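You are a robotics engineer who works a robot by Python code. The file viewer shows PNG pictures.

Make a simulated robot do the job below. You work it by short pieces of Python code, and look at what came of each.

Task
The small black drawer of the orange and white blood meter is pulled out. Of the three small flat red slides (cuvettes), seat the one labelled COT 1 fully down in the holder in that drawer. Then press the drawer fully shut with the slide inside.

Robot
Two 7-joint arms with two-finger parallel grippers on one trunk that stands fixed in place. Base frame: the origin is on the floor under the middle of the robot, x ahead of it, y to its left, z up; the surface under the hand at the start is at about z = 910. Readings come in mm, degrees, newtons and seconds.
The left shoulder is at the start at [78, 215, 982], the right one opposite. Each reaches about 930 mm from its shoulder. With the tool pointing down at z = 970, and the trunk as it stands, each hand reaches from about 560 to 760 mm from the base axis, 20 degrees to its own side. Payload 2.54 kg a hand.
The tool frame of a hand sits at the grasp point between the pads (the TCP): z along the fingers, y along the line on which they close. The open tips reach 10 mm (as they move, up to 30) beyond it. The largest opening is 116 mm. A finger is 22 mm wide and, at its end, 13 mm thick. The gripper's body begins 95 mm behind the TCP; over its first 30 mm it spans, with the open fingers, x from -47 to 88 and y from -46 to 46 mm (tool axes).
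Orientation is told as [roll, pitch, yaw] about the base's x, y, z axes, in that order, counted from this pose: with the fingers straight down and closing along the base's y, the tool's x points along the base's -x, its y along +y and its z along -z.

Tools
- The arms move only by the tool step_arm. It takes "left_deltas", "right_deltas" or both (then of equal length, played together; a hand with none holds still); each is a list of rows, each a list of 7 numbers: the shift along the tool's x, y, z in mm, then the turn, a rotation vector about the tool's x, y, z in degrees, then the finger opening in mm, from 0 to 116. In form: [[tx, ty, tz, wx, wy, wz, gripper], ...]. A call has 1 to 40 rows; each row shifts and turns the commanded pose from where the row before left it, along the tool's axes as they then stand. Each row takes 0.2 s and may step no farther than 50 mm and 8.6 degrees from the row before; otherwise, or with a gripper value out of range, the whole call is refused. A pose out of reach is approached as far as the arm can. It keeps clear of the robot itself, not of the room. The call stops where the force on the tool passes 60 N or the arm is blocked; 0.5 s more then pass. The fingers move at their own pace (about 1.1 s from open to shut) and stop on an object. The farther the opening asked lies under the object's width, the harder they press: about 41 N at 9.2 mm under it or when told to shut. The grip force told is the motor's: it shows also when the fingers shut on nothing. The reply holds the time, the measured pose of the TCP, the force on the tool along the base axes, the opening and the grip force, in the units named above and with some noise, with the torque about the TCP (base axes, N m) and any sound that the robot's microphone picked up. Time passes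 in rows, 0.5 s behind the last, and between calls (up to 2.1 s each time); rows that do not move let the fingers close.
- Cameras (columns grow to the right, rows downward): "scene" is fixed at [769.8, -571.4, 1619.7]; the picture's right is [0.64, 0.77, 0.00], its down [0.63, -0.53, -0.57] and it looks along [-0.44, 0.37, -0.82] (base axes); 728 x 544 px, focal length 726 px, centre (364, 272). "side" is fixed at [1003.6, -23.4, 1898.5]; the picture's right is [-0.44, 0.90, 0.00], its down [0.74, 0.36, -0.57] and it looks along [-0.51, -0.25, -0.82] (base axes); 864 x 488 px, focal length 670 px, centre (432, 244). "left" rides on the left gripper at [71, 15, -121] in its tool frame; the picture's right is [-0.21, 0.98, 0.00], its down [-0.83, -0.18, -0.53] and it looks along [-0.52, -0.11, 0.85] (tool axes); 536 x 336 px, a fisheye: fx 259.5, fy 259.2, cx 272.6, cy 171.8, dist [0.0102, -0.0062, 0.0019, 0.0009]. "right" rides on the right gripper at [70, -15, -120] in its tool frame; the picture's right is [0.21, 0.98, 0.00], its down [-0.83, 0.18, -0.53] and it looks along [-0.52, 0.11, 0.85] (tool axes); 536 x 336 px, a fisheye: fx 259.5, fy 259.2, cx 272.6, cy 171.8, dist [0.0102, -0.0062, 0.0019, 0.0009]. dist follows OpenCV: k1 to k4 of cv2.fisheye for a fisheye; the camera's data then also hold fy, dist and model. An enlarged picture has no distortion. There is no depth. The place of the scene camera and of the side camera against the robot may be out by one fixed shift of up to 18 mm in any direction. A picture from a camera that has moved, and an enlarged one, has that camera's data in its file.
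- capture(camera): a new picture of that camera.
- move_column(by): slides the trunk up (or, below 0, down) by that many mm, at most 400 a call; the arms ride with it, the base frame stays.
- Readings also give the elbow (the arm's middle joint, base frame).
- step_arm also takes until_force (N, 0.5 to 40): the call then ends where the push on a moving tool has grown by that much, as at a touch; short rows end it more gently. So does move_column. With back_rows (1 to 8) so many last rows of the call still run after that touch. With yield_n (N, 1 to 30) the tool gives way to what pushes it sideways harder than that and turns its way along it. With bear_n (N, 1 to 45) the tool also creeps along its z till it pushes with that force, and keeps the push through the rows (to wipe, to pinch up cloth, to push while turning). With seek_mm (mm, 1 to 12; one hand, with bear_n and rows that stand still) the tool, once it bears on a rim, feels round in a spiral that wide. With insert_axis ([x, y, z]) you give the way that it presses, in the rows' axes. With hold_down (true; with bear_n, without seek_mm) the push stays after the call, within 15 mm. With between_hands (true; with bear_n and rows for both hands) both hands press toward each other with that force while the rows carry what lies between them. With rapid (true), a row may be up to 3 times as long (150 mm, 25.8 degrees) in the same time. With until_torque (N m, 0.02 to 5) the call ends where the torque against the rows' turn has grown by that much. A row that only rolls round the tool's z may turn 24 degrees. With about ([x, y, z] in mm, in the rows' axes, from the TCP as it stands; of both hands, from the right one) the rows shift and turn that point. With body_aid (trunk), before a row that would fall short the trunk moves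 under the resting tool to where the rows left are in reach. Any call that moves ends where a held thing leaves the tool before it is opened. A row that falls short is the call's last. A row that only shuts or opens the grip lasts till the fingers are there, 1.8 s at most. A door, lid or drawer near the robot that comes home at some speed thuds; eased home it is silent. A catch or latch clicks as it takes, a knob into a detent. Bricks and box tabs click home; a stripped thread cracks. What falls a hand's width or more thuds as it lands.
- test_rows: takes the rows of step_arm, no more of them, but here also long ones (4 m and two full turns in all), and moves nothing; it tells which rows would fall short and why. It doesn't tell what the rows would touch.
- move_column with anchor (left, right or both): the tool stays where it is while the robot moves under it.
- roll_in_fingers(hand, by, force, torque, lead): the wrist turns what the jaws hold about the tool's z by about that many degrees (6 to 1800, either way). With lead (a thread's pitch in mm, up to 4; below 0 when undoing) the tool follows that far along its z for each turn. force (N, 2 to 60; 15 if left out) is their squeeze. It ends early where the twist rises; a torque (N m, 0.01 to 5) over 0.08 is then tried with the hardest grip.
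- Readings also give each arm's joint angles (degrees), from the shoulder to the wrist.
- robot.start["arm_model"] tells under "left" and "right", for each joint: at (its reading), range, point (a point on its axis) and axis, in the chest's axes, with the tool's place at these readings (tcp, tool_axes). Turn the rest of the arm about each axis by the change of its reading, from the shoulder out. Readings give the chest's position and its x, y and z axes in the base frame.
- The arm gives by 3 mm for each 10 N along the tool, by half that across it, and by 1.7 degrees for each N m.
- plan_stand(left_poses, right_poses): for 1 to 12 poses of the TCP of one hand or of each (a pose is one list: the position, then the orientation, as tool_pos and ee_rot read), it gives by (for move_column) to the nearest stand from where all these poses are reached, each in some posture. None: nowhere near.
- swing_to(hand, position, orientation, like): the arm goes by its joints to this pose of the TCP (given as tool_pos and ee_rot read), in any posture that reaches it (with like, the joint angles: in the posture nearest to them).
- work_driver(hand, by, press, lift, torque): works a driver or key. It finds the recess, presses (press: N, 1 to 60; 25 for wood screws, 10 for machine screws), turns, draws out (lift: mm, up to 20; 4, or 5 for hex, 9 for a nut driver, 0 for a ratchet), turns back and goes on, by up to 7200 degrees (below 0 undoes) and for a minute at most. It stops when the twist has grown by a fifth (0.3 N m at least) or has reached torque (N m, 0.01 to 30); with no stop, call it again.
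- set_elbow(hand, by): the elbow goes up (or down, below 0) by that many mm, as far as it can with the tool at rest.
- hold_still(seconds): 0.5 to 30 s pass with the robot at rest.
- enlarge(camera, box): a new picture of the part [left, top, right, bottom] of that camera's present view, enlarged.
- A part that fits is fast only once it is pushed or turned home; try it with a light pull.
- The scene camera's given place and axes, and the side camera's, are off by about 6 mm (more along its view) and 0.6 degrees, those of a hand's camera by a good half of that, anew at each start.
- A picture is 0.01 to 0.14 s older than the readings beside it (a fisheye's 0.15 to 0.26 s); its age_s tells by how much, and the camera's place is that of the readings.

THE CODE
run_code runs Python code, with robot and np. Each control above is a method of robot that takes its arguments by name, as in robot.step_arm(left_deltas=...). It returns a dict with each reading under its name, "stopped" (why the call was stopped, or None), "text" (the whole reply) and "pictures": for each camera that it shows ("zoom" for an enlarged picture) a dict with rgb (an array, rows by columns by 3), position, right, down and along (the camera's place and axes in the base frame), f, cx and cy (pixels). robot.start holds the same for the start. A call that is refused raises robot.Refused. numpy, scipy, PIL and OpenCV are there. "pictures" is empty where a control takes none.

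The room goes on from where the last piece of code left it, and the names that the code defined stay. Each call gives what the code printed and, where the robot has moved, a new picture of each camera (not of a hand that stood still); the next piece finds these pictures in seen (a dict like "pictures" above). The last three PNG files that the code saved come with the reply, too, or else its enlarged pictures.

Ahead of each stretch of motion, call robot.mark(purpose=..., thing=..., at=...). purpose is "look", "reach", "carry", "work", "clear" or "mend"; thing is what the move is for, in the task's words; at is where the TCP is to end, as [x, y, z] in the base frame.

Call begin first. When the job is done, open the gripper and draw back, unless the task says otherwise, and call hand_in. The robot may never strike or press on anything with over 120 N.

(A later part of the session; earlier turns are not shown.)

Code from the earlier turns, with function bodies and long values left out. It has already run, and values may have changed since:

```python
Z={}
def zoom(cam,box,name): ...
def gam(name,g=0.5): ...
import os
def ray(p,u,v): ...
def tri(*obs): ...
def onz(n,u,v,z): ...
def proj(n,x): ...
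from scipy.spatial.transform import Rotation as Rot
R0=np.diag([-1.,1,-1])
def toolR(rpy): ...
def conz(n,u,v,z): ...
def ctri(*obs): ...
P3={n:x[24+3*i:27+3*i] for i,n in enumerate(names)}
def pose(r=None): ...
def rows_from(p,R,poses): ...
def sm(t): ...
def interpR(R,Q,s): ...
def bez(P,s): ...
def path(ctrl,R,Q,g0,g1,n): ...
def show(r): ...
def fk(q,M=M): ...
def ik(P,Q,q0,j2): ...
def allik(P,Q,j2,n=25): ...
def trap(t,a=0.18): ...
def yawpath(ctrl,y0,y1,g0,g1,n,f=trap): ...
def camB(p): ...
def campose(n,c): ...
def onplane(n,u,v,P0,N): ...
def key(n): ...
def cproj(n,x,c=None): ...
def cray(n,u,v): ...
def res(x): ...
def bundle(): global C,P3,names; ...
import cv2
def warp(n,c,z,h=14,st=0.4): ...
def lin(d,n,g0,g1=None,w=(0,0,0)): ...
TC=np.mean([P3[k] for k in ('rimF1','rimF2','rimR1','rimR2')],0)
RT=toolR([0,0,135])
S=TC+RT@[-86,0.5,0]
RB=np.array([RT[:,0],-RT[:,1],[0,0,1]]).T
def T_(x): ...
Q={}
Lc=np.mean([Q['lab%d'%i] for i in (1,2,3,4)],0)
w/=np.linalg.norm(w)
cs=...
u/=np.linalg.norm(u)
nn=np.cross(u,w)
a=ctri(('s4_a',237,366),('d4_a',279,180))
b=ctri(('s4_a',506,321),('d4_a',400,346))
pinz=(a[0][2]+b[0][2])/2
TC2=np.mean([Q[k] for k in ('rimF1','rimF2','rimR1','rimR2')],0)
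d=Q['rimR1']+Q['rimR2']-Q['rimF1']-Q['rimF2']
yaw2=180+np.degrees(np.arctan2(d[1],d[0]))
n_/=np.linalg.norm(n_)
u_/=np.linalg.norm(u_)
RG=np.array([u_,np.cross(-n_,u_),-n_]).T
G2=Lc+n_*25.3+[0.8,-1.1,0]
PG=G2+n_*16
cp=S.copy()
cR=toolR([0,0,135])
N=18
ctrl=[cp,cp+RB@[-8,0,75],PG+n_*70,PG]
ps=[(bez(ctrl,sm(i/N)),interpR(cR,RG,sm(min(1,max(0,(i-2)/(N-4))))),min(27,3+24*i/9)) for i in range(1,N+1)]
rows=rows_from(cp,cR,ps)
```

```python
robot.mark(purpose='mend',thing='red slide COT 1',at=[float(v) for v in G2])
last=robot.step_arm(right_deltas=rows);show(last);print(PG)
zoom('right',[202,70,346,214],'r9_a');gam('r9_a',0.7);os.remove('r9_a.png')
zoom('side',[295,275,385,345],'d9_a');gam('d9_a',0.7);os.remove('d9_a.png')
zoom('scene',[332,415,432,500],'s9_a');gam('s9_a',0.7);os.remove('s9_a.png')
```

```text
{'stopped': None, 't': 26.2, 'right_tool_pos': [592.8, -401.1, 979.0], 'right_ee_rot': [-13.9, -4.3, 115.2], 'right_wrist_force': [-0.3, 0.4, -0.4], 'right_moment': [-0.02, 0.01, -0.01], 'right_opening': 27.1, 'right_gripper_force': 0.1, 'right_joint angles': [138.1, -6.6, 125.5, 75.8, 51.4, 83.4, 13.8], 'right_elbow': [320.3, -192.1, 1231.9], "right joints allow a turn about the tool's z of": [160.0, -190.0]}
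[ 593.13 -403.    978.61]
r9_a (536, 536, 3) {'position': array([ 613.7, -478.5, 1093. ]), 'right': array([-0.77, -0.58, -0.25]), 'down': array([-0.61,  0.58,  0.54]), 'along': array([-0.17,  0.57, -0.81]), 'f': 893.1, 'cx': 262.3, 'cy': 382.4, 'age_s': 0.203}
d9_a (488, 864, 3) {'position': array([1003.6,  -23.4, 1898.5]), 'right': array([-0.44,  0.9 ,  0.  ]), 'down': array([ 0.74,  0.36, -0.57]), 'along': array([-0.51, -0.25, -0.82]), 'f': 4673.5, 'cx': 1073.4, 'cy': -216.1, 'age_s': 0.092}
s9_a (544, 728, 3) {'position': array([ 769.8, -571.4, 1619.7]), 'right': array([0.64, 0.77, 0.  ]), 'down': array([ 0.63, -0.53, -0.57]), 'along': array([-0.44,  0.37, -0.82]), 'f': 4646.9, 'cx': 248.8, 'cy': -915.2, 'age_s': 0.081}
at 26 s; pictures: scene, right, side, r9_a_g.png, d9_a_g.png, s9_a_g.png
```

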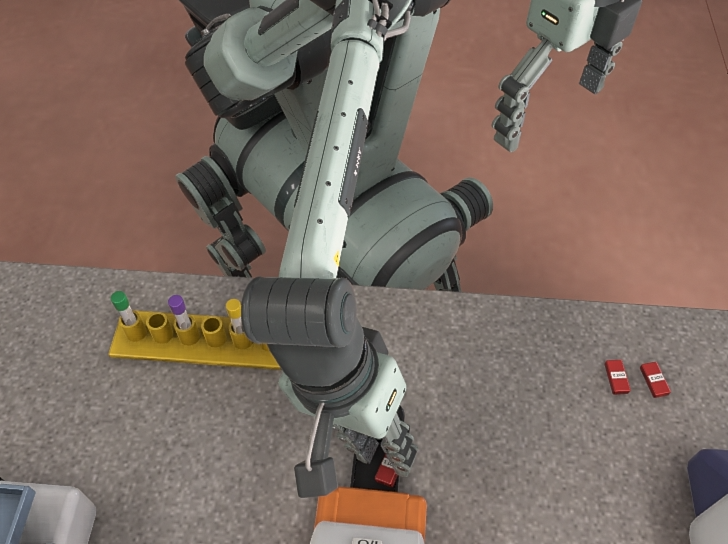

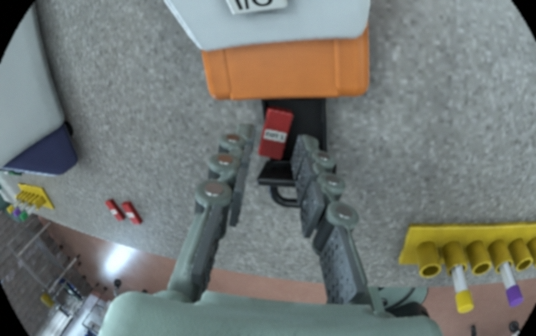

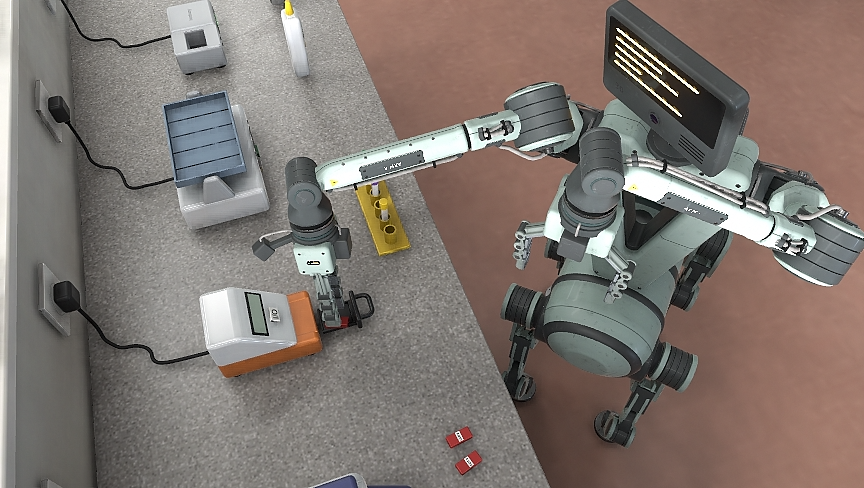

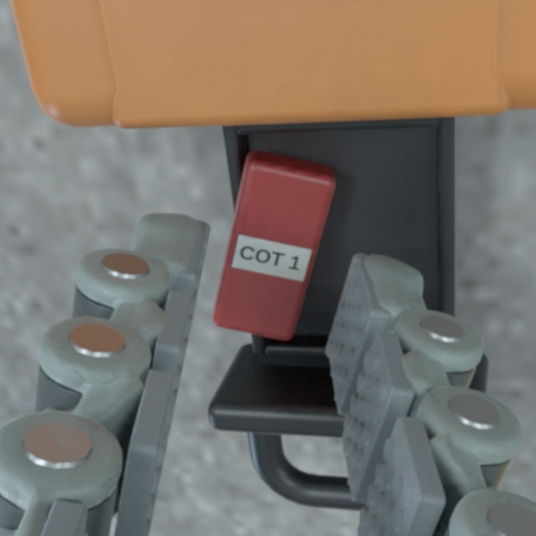

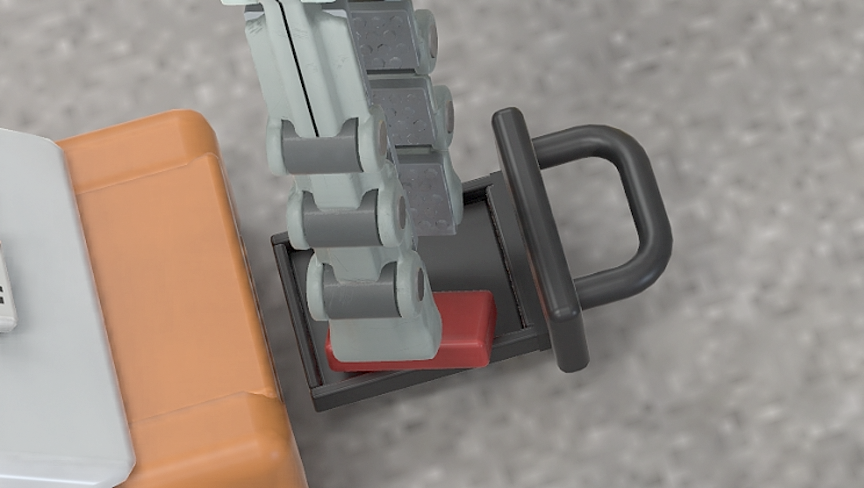

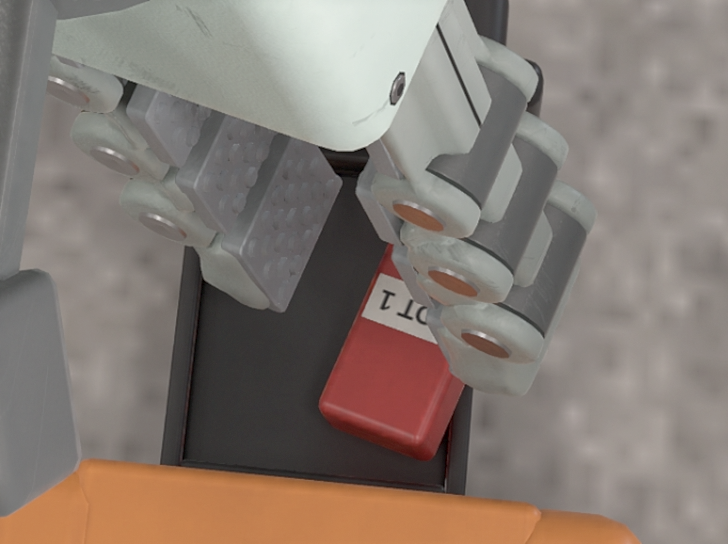

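```python
x,e=ctri(('s9_a',342,179),('d9_a',455,235));print('pad corner rel label',RG.T@(x-Lc),e)
print('ref',toolR([0,0,150]).T@(ctri(('s3_a',252,416),('d3_a',315,252))[0]-[608.5,-238.3,918.4]))
zoom('right',[222,90,326,194],'r9_b')
CB=np.array([[0.21,0.98,0],[-0.83,0.18,-0.53],[-0.52,0.11,0.85]]).T;U_,_,V_=np.linalg.svd(CB);CB=U_@V_
def labelpos(n):
    pp=Z[n];im=pp['rgb'].astype(float)
    red=((im[...,0]-im[...,1])>25).astype(np.uint8)
    k,lab,st,ce=cv2.connectedComponentsWithStats(red)
    idx=[i for i in range(1,k) if st[i,4]>2000 and im[lab==i].mean(0)[1]<im[lab==i].mean(0)[2]+6]
    m=np.isin(lab,idx);ys,xs=np.nonzero(m)
    hull=cv2.convexHull(np.c_[xs,ys].astype(np.int32))[:,0]
    D=(CB@np.c_[(hull[:,0]-pp['cx'])/pp['f'],(hull[:,1]-pp['cy'])/pp['f'],np.ones(len(hull))].T).T
    q=D[:,:2]/D[:,2:]
    return cv2.minAreaRect((q*1000).astype(np.float32))
for n in ('r2_a','r3_a','r4_a','r9_b'):
    (cx,cy),(a,b),ang=labelpos(n);wd=min(a,b);ln=max(a,b)
    dist=18000/wd;print(n,round(wd,1),round(ln,1),round(ang,1),'dist',round(dist,1),'xy',cx*dist/1000,cy*dist/1000)
```

```text
pad corner rel label [-11.62  13.97 -12.3 ] [0.19 0.19]
ref [ 9.63 14.69  4.51]
r9_b (536, 536, 3) {'position': array([ 613.7, -478.5, 1093. ]), 'right': array([-0.77, -0.58, -0.25]), 'down': array([-0.61,  0.58,  0.54]), 'along': array([-0.17,  0.57, -0.81]), 'f': 1276.3, 'cx': 260.2, 'cy': 423.6, 'age_s': 0.203}
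r2_a 99.4 217.7 89.1 dist 181.1 xy -74.13387606403778 16.256843990047003
r3_a 116.3 258.3 0.0 dist 154.8 xy -73.2830503976082 16.616665523878638
r4_a 118.7 263.3 0.3 dist 151.6 xy -73.56364198152882 17.171320878686988
r9_b 107.1 232.5 0.6 dist 168.1 xy -71.52699266738469 16.90700246738238
at 26 s; pictures: r9_b.png
```

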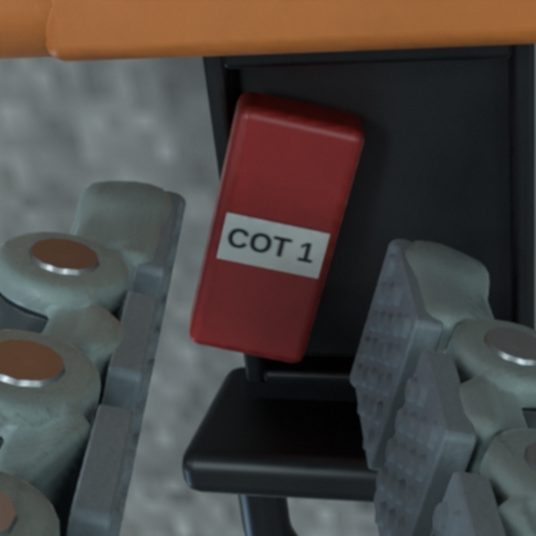

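```python
last=robot.step_arm(right_deltas=lin([0.5,0,15.7],6,27),until_force=3);show(last)
zoom('right',[222,90,326,194],'r10_b')
zoom('side',[295,275,385,345],'d10_a');gam('d10_a',0.7);os.remove('d10_a.png')
zoom('scene',[332,415,432,500],'s10_a');gam('s10_a',0.7);os.remove('s10_a.png')
def rep(n):
    (cx,cy),(a,b),ang=labelpos(n);wd=min(a,b);ln=max(a,b)
    dist=18000/wd;print(n,round(wd,1),round(ln,1),round(ang,1),'dist',round(dist,1),'xy',cx*dist/1000,cy*dist/1000)
rep('r10_b')
```

```text
{'stopped': None, 't': 27.7, 'right_tool_pos': [594.5, -399.9, 962.5], 'right_ee_rot': [-13.8, -4.3, 115.2], 'right_wrist_force': [0.1, 0.1, -0.3], 'right_moment': [0.01, 0.0, 0.0], 'right_opening': 27.1, 'right_gripper_force': 0.2, 'right_joint angles': [137.1, -7.0, 126.0, 77.0, 52.3, 81.8, 13.2], 'right_elbow': [324.3, -189.6, 1229.3], "right joints allow a turn about the tool's z of": [160.0, -190.0]}
r10_b (536, 536, 3) {'position': array([ 615.9, -477.3, 1078.3]), 'right': array([-0.77, -0.58, -0.25]), 'down': array([-0.61,  0.58,  0.54]), 'along': array([-0.17,  0.57, -0.81]), 'f': 1276.3, 'cx': 260.2, 'cy': 423.6, 'age_s': 0.207}
d10_a (488, 864, 3) {'position': array([1003.6,  -23.4, 1898.5]), 'right': array([-0.44,  0.9 ,  0.  ]), 'down': array([ 0.74,  0.36, -0.57]), 'along': array([-0.51, -0.25, -0.82]), 'f': 4673.5, 'cx': 1073.4, 'cy': -216.1, 'age_s': 0.063}
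s10_a (544, 728, 3) {'position': array([ 769.8, -571.4, 1619.7]), 'right': array([0.64, 0.77, 0.  ]), 'down': array([ 0.63, -0.53, -0.57]), 'along': array([-0.44,  0.37, -0.82]), 'f': 4646.9, 'cx': 248.8, 'cy': -915.2, 'age_s': 0.118}
r10_b 115.6 255.1 0.3 dist 155.7 xy -73.6781877416396 15.735051316111525
at 28 s; pictures: scene, right, side, r10_b.png, d10_a_g.png, s10_a_g.png
```

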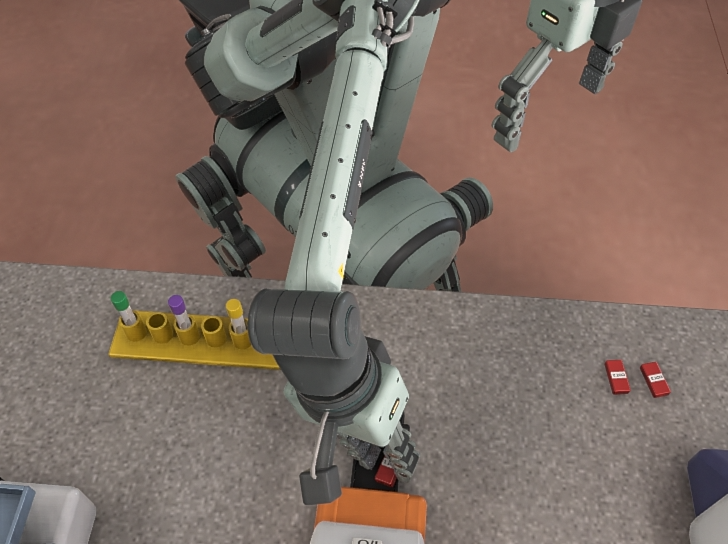

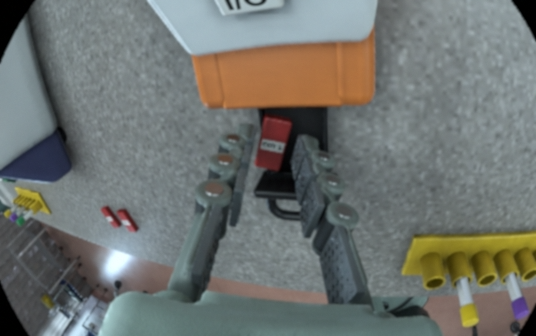

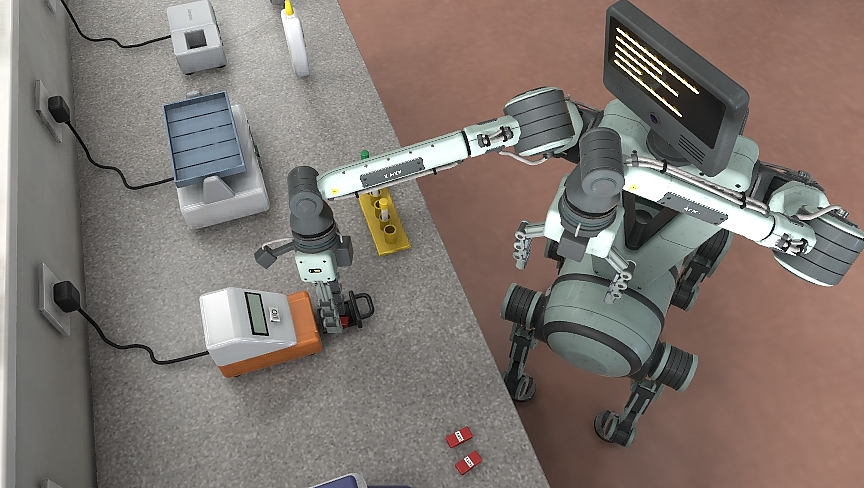

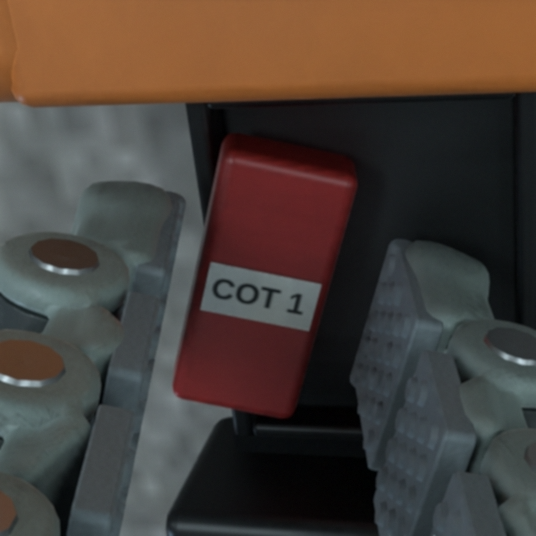

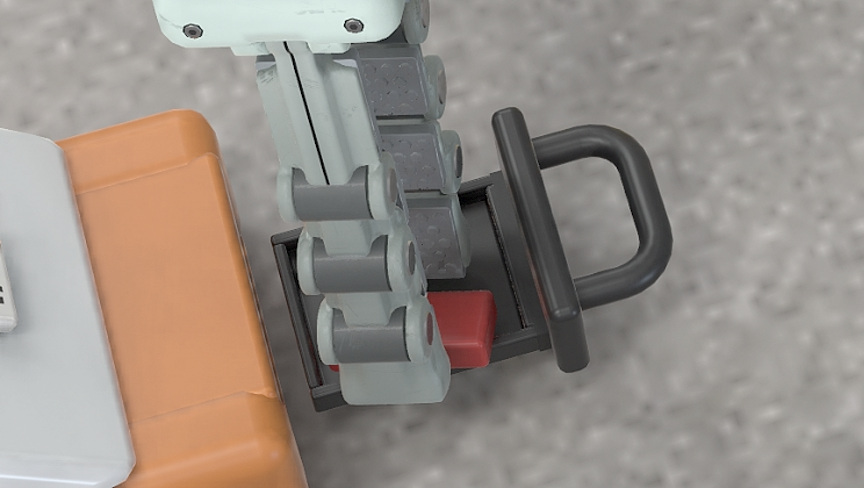

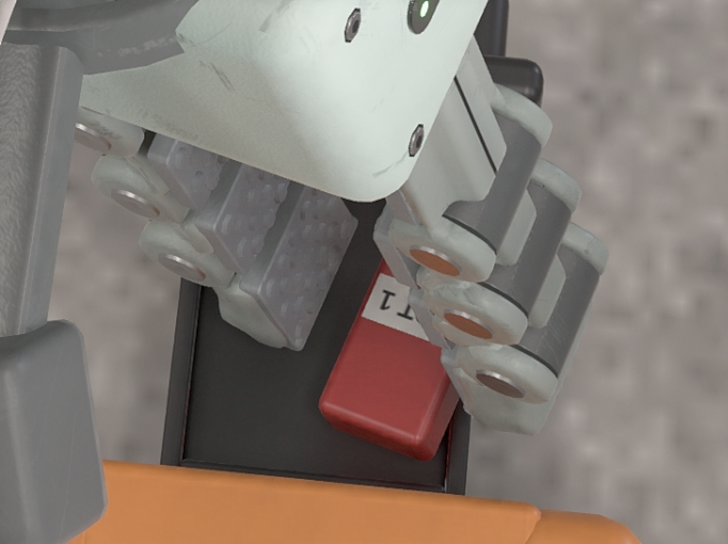

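```python
x,e=ctri(('s10_a',358,219),('d10_a',465,277));dep=(RG.T@(x-Lc));print('pad corner rel label',dep,e)
if 3.2<dep[2]<5.0:
    last=robot.step_arm(right_deltas=[[0,0,0,0,0,0,13]]);show(last)
    if 16<last['right_opening']<20.5 and last['right_gripper_force']>8:
        cp=np.array([594.5,-399.9,962.7]);cR=toolR([-13.85,-4.4,115.3])
        H=np.array([590.0,-403.1,970.]);RH=toolR([0,0,133.8]);N=9
        ps=[(bez([cp,cp+n_*10,H],sm(i/N)),interpR(cR,RH,sm(max(0,(i-1)/(N-1)))),13) for i in range(1,N+1)]
        robot.mark(purpose='mend',thing='red slide COT 1',at=[590,-403,961])
        last=robot.step_arm(right_deltas=rows_from(cp,cR,ps));show(last)
    zoom('right',[222,90,326,194],'r11_b');rep('r11_b')
    zoom('side',[295,275,385,345],'d11_a');gam('d11_a',0.7);os.remove('d11_a.png')
    zoom('scene',[342,430,408,500],'s11_a');gam('s11_a',0.7);os.remove('s11_a.png')
```

```text
pad corner rel label [-11.31  15.25   3.54] [0.16 0.16]
{'stopped': None, 't': 28.7, 'right_tool_pos': [594.5, -399.9, 962.6], 'right_ee_rot': [-13.8, -4.3, 115.2], 'right_wrist_force': [1.6, 0.4, 0.6], 'right_mean force': [-0.17, 0.31, 0.3], 'right_moment': [-0.04, -0.02, 0.01], 'right_opening': 18.2, 'right_gripper_force': 16.4, 'right_joint angles': [137.1, -7.0, 126.0, 77.0, 52.3, 81.8, 13.2], 'right_elbow': [324.3, -189.6, 1229.3], "right joints allow a turn about the tool's z of": [160.0, -190.0]}
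{'stopped': None, 't': 30.9, 'right_tool_pos': [592.7, -403.1, 971.3], 'right_ee_rot': [0.1, 0.0, 134.1], 'right_wrist_force': [0.5, -0.2, -0.7], 'right_moment': [-0.01, -0.02, 0.0], 'right_opening': 18.2, 'right_gripper_force': 16.2, 'right_joint angles': [133.8, -9.0, 125.8, 68.8, 40.5, 86.2, 2.2], 'right_elbow': [338.8, -172.0, 1213.2], "right joints allow a turn about the tool's z of": [180.0, -180.0]}
r11_b (536, 536, 3) {'position': array([ 651.3, -441.4, 1092.5]), 'right': array([-0.55, -0.83,  0.  ]), 'down': array([-0.7 ,  0.47,  0.53]), 'along': array([-0.45,  0.29, -0.85]), 'f': 1276.3, 'cx': 260.2, 'cy': 423.6, 'age_s': 0.216}
r11_b 118.0 259.7 89.9 dist 152.5 xy -72.35660376370612 16.889862926002174
d11_a (488, 864, 3) {'position': array([1003.6,  -23.4, 1898.5]), 'right': array([-0.44,  0.9 ,  0.  ]), 'down': array([ 0.74,  0.36, -0.57]), 'along': array([-0.51, -0.25, -0.82]), 'f': 4673.5, 'cx': 1073.4, 'cy': -216.1, 'age_s': 0.072}
s11_a (544, 728, 3) {'position': array([ 769.8, -571.4, 1619.7]), 'right': array([0.64, 0.77, 0.  ]), 'down': array([ 0.63, -0.53, -0.57]), 'along': array([-0.44,  0.37, -0.82]), 'f': 5642.7, 'cx': 278.5, 'cy': -1227.9, 'age_s': 0.061}
at 31 s; pictures: scene, right, side, r11_b.png, d11_a_g.png, s11_a_g.png
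```

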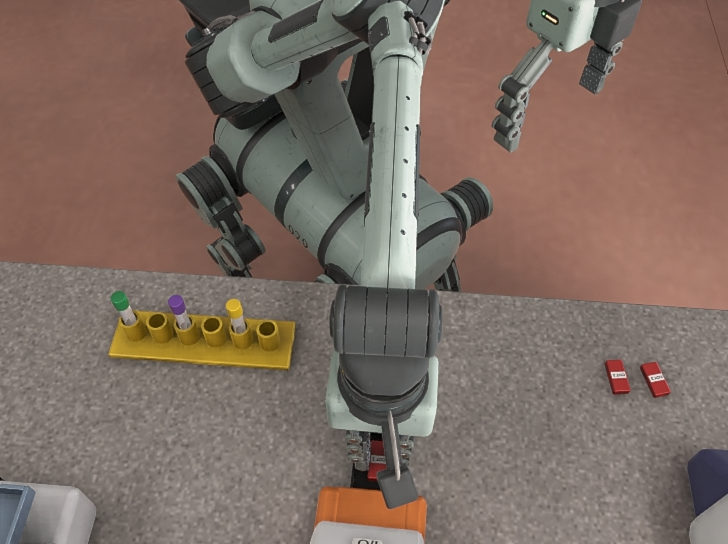

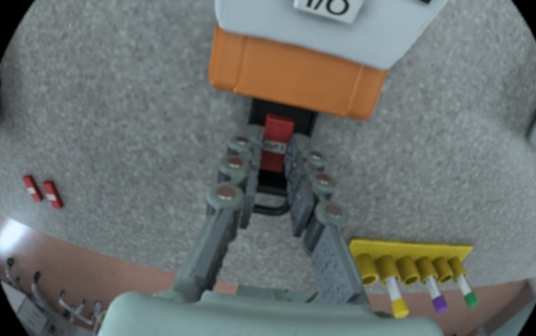

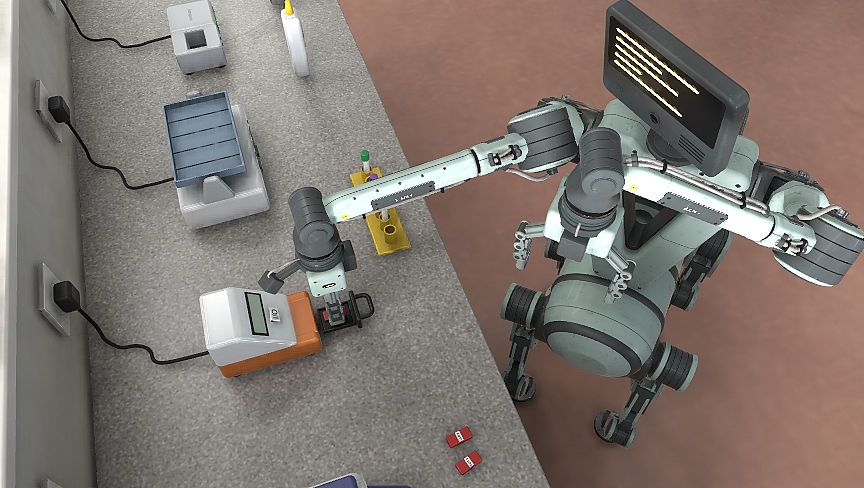

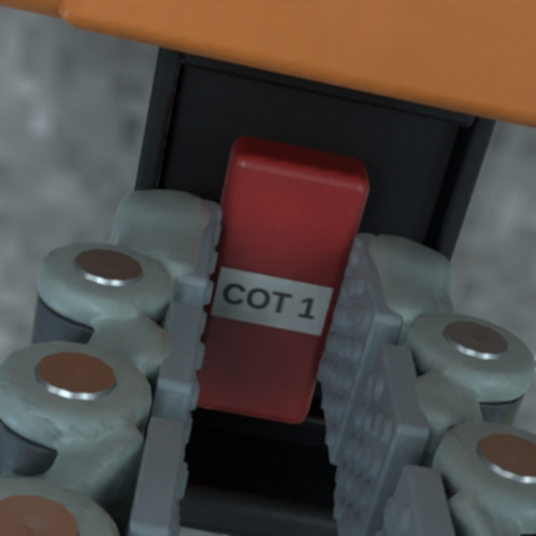

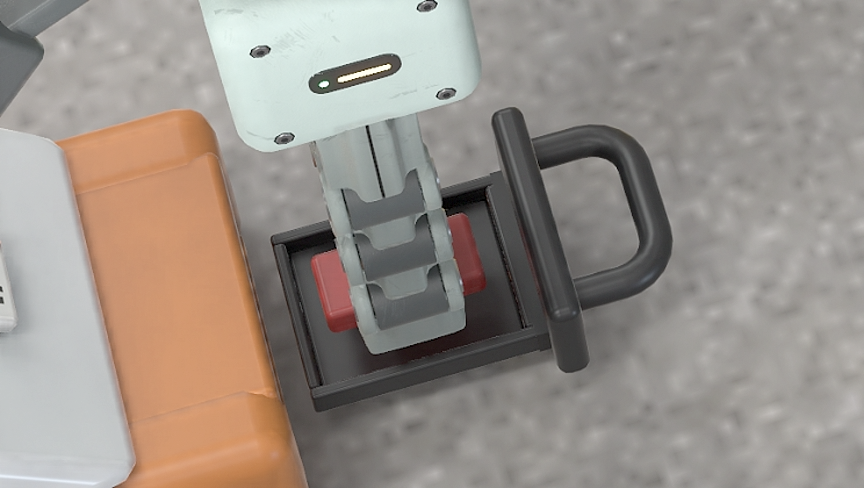

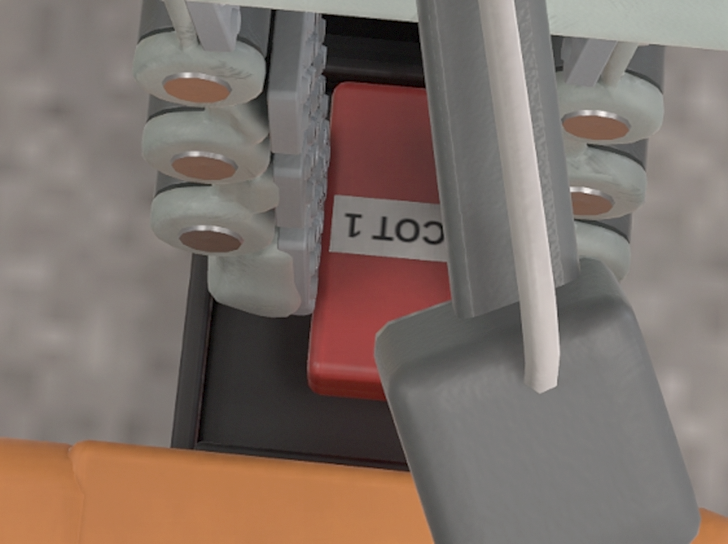

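```python
x,e=ctri(('s11_a',313,370),('d11_a',314,259));o=RH.T@(x-TC2);print('corner',x,e,o,'centre',o[:2]-[18.3,8.3])
dz=[2,2.5,2,1.2,0.8,0.8,0.8,0.8,0.8,0.8,0.8];dx=[-.5,-.5,-.3]+[0]*8
last=robot.step_arm(right_deltas=[[a,0,b,0,0,0,13] for a,b in zip(dx,dz)],until_force=2.5);show(last)
zoom('right',[222,90,326,194],'r12_b');rep('r12_b')
zoom('side',[295,275,385,345],'d12_a');gam('d12_a',0.7);os.remove('d12_a.png')
zoom('scene',[342,430,408,500],'s12_a');gam('s12_a',0.7);os.remove('s12_a.png')
```

```text
corner [ 598.28 -420.4   942.98] [0.07 0.07] [ 19.41   6.04 -12.61] centre [ 1.11 -2.26]
{'stopped': "stopped in row 10 (right hand): the force on the tool changed by as much as was asked; the commanded pose now lies on the row's line, as far along as the tool got", 't': 33.5, 'right_tool_pos': [591.1, -402.6, 960.5], 'right_ee_rot': [0.1, 0.0, 134.1], 'right_wrist_force': [-0.5, -0.5, 1.1], 'right_moment': [0.02, -0.06, 0.02], 'right_opening': 18.2, 'right_gripper_force': 16.3, 'right_joint angles': [133.4, -9.4, 126.0, 70.4, 41.0, 84.9, 1.6], 'right_elbow': [338.3, -171.5, 1210.1], "right joints allow a turn about the tool's z of": [180.0, -180.0]}
r12_b (536, 536, 3) {'position': array([ 649.8, -441.5, 1081. ]), 'right': array([-0.55, -0.83,  0.  ]), 'down': array([-0.7 ,  0.47,  0.53]), 'along': array([-0.44,  0.29, -0.85]), 'f': 1276.3, 'cx': 260.2, 'cy': 423.6, 'age_s': 0.197}
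r12_b 117.4 257.8 89.9 dist 153.3 xy -72.76092295004678 17.02824710396516
d12_a (488, 864, 3) {'position': array([1003.6,  -23.4, 1898.5]), 'right': array([-0.44,  0.9 ,  0.  ]), 'down': array([ 0.74,  0.36, -0.57]), 'along': array([-0.51, -0.25, -0.82]), 'f': 4673.5, 'cx': 1073.4, 'cy': -216.1, 'age_s': 0.085}
s12_a (544, 728, 3) {'position': array([ 769.8, -571.4, 1619.7]), 'right': array([0.64, 0.77, 0.  ]), 'down': array([ 0.63, -0.53, -0.57]), 'along': array([-0.44,  0.37, -0.82]), 'f': 5642.7, 'cx': 278.5, 'cy': -1227.9, 'age_s': 0.075}
at 33 s; pictures: scene, right, side, r12_b.png, d12_a_g.png, s12_a_g.png
```

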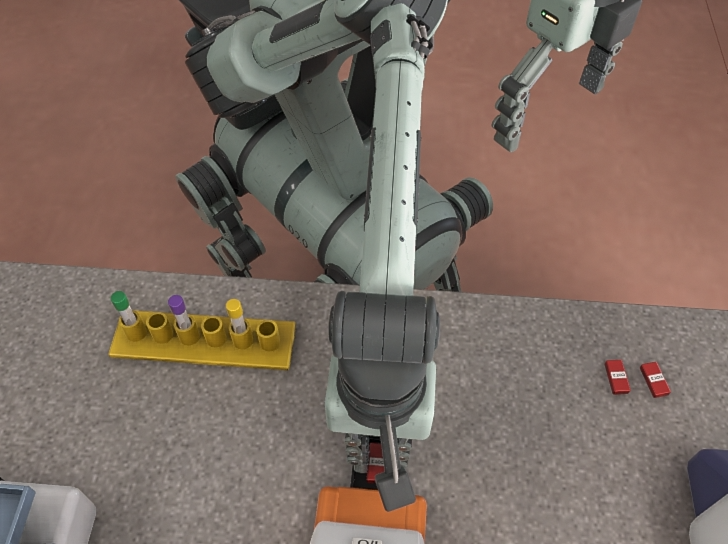

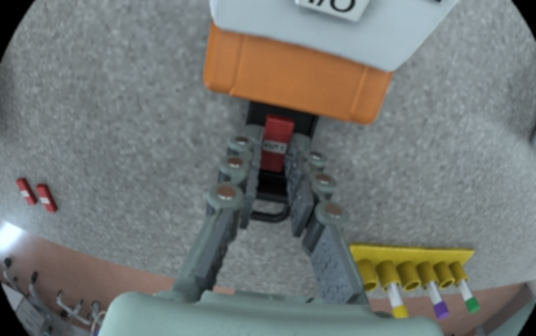

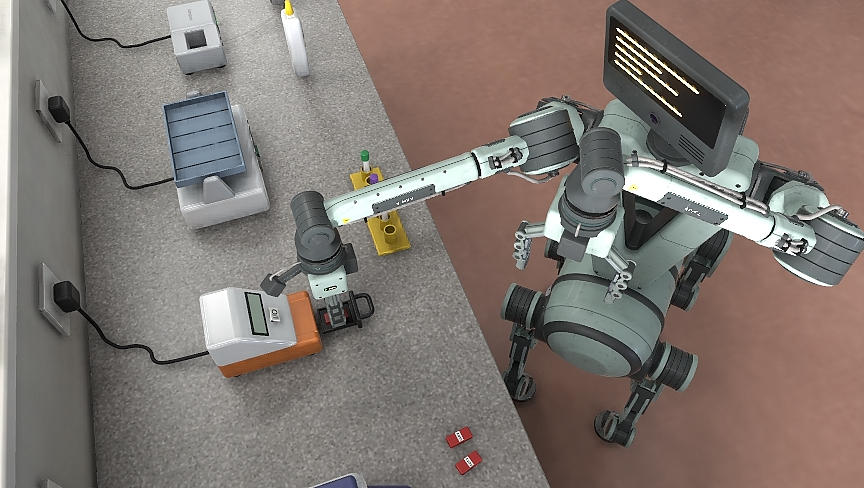

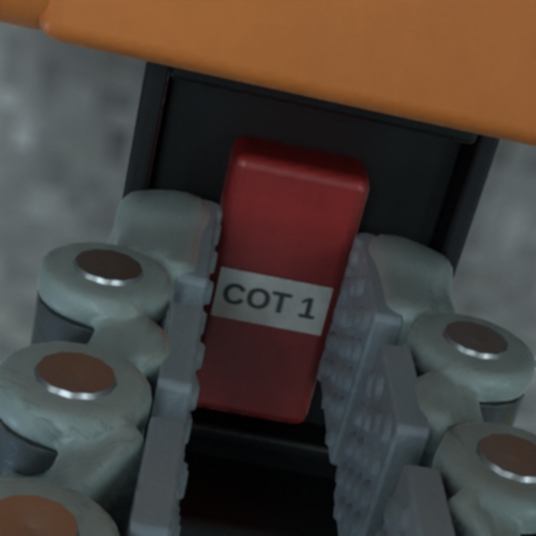

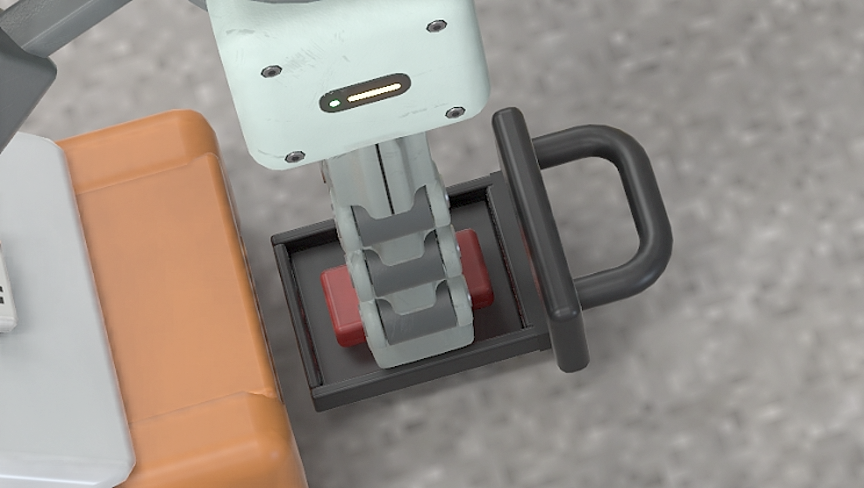

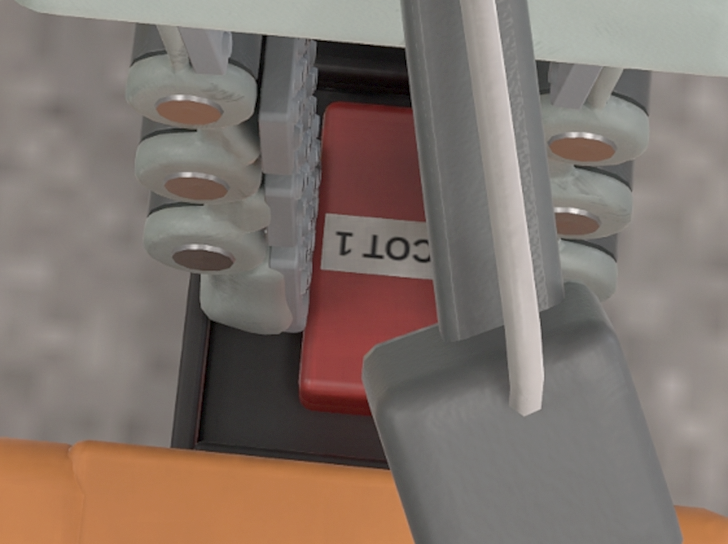

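```python
x,e=ctri(('s12_a',305,385),('d12_a',324,273));print('corner',x,e,RH.T@(x-TC2))
robot.mark(purpose='clear',thing='red slide COT 1',at=[591,-402.6,981])
last=robot.step_arm(right_deltas=[[0,0,0,0,0,0,22.5]]);show(last)
zoom('side',[295,275,385,345],'d13_a');gam('d13_a',0.7);os.remove('d13_a.png')
if last['right_opening']>20.5:
    last=robot.step_arm(right_deltas=[[0,0,-z,0,0,0,22.5] for z in (1,1.5,2.5,4,4,4,3)],until_force=2.5);show(last)
zoom('side',[295,275,385,345],'d14_a');gam('d14_a',0.7);os.remove('d14_a.png')
zoom('right',[202,70,346,214],'r14_a');gam('r14_a',0.7);os.remove('r14_a.png')
```

```text
corner [ 596.54 -420.16  933.44] [0.13 0.13] [18.04  7.13 -3.07]
{'stopped': None, 't': 34.2, 'right_tool_pos': [591.1, -402.7, 960.5], 'right_ee_rot': [0.1, 0.0, 134.1], 'right_wrist_force': [-0.4, -0.3, -0.3], 'right_mean force': [0.09, 0.22, 0.45], 'right_moment': [-0.02, -0.01, 0.02], 'right_opening': 22.5, 'right_gripper_force': 0.0, 'right_joint angles': [133.4, -9.4, 126.0, 70.4, 41.0, 84.9, 1.6], 'right_elbow': [338.3, -171.5, 1210.1], "right joints allow a turn about the tool's z of": [180.0, -180.0]}
d13_a (488, 864, 3) {'position': array([1003.6,  -23.4, 1898.5]), 'right': array([-0.44,  0.9 ,  0.  ]), 'down': array([ 0.74,  0.36, -0.57]), 'along': array([-0.51, -0.25, -0.82]), 'f': 4673.5, 'cx': 1073.4, 'cy': -216.1, 'age_s': 0.088}
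{'stopped': None, 't': 36.1, 'right_tool_pos': [591.8, -402.9, 982.3], 'right_ee_rot': [0.1, 0.0, 134.1], 'right_wrist_force': [-0.6, 0.7, -0.1], 'right_moment': [0.0, -0.03, -0.01], 'right_opening': 22.5, 'right_gripper_force': 0.1, 'right_joint angles': [134.1, -8.9, 125.1, 67.7, 40.5, 87.7, 2.5], 'right_elbow': [334.0, -177.6, 1215.4], "right joints allow a turn about the tool's z of": [180.0, -180.0]}
d14_a (488, 864, 3) {'position': array([1003.6,  -23.4, 1898.5]), 'right': array([-0.44,  0.9 ,  0.  ]), 'down': array([ 0.74,  0.36, -0.57]), 'along': array([-0.51, -0.25, -0.82]), 'f': 4673.5, 'cx': 1073.4, 'cy': -216.1, 'age_s': 0.076}
r14_a (536, 536, 3) {'position': array([ 651.2, -440. , 1102.1]), 'right': array([-0.55, -0.83, -0.  ]), 'down': array([-0.7 ,  0.47,  0.53]), 'along': array([-0.44,  0.3 , -0.84]), 'f': 893.1, 'cx': 262.3, 'cy': 382.4, 'age_s': 0.188}
at 36 s; pictures: scene, right, side, d13_a_g.png, d14_a_g.png, r14_a_g.png
```

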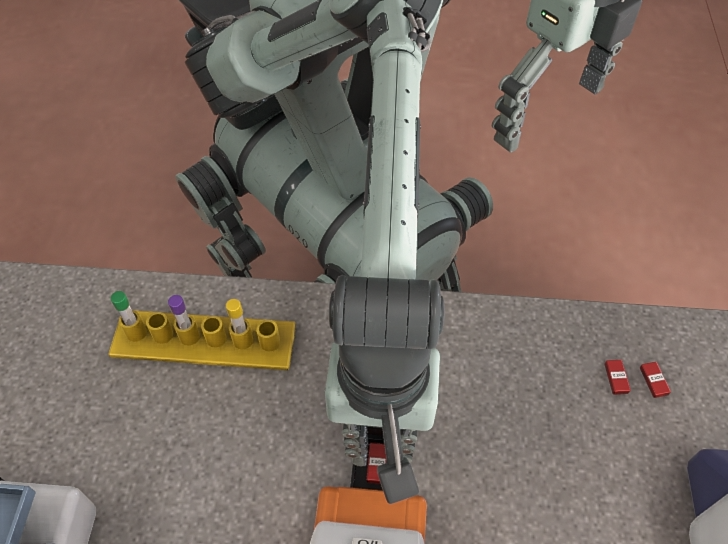

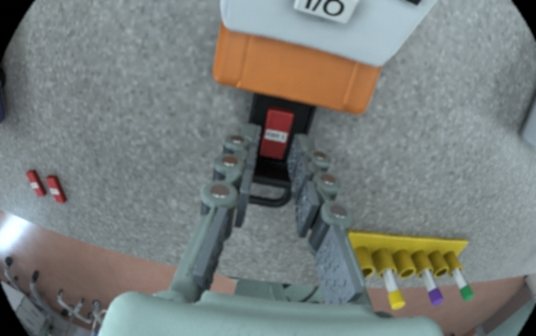

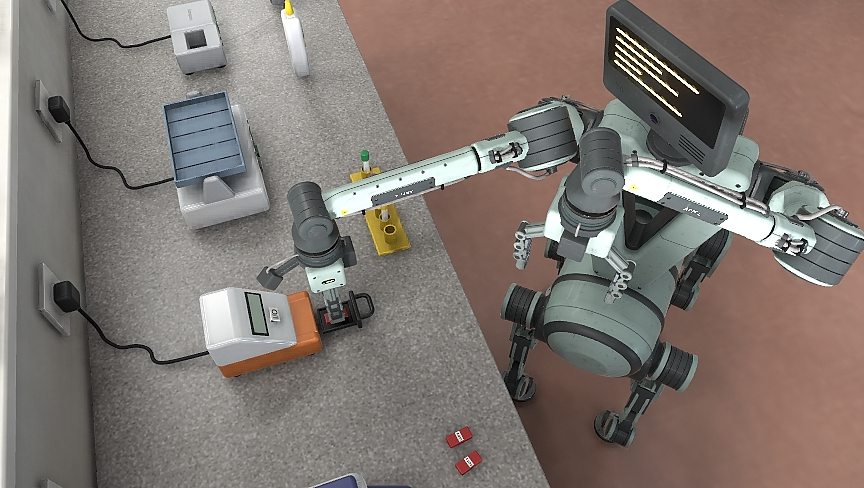

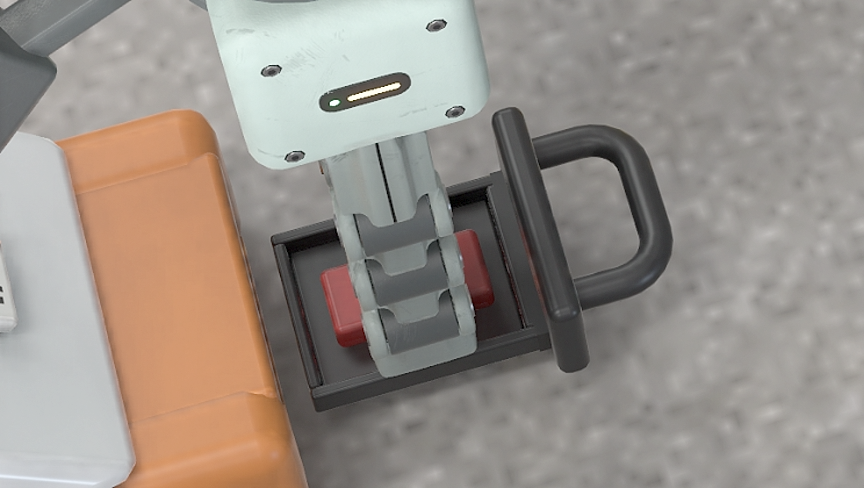

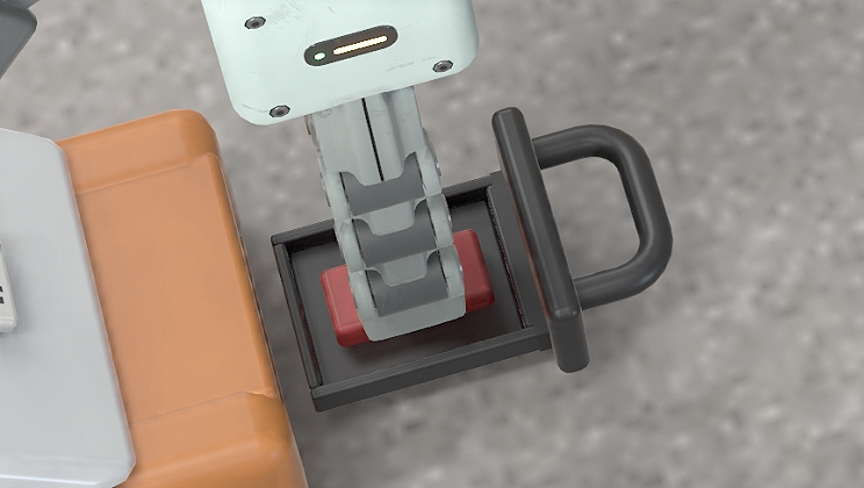

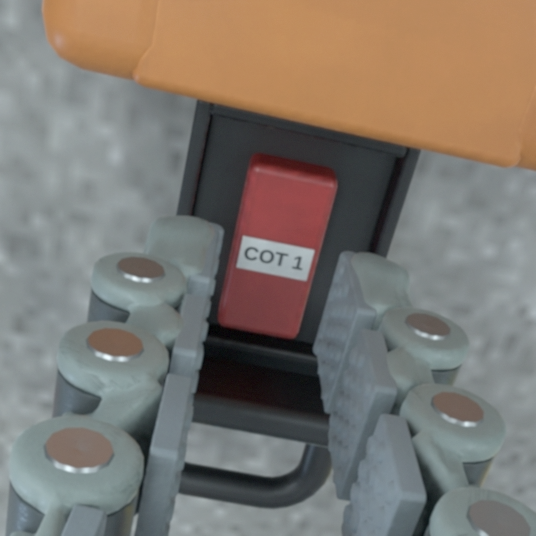

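```python
cp=np.array([591.2,-402.7,980.8]);cR=toolR([0,0,134])
S=TC2+RH@[-88,0.3,0];S[2]=957
c2=TC2+RH@[-98,0.3,0];c2[2]=1030
ps=yawpath([cp,[cp[0],cp[1],1020],c2,S],134,133.8,22.5,3,14,f=sm)
print(np.array([np.r_[(RH.T@(a-TC2))[0],a[2]-30] for a,_,_ in ps]).T)
rows=rows_from(cp,cR,ps)
t=robot.test_rows(right_deltas=rows+[[10,0,0,0,0,0,3]]*9)['text'];print(t)
if 'every row' in t:
    robot.mark(purpose='reach',thing='black drawer of the blood meter',at=[float(v) for v in S])
    last=robot.step_arm(right_deltas=rows);show(last);print(S)
    zoom('right',[202,0,376,174],'r15_a');gam('r15_a',0.6);os.remove('r15_a.png')
    zoom('side',[295,275,385,345],'d15_a');gam('d15_a',0.6);os.remove('d15_a.png')
    zoom('scene',[342,430,408,500],'s15_a');gam('s15_a',0.6);os.remove('s15_a.png')
```

```text
[[  1.67   0.85  -2.09  -8.39 -18.5  -31.84 -46.88 -61.58 -73.95 -82.64
  -87.3  -88.69 -88.37 -88.  ]
 [952.5  957.04 963.38 970.25 976.31 980.24 980.98 977.9  971.02 961.05
  949.48 938.38 930.14 927.  ]]
every row is in reach
{'stopped': None, 't': 39.2, 'right_tool_pos': [528.3, -338.4, 958.9], 'right_ee_rot': [-0.1, 0.0, 133.9], 'right_wrist_force': [-0.1, 0.6, -0.3], 'right_moment': [-0.01, -0.02, -0.01], 'right_opening': 3.7, 'right_gripper_force': 0.1, 'right_joint angles': [141.3, -22.7, 127.4, 91.0, 43.6, 81.1, -2.4], 'right_elbow': [295.4, -95.9, 1234.5], "right joints allow a turn about the tool's z of": [0.0, -180.0]}
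[ 528.07 -338.9   957.  ]
r15_a (536, 536, 3) {'position': array([ 587.7, -377.9, 1079.8]), 'right': array([-0.55, -0.83, -0.  ]), 'down': array([-0.7 ,  0.47,  0.53]), 'along': array([-0.44,  0.3 , -0.85]), 'f': 638.2, 'cx': 213.3, 'cy': 530.1, 'age_s': 0.207}
d15_a (488, 864, 3) {'position': array([1003.6,  -23.4, 1898.5]), 'right': array([-0.44,  0.9 ,  0.  ]), 'down': array([ 0.74,  0.36, -0.57]), 'along': array([-0.51, -0.25, -0.82]), 'f': 4673.5, 'cx': 1073.4, 'cy': -216.1, 'age_s': 0.062}
s15_a (544, 728, 3) {'position': array([ 769.8, -571.4, 1619.7]), 'right': array([0.64, 0.77, 0.  ]), 'down': array([ 0.63, -0.53, -0.57]), 'along': array([-0.44,  0.37, -0.82]), 'f': 5642.7, 'cx': 278.5, 'cy': -1227.9, 'age_s': 0.117}
at 39 s; pictures: scene, right, side, r15_a_g.png, d15_a_g.png, s15_a_g.png
```

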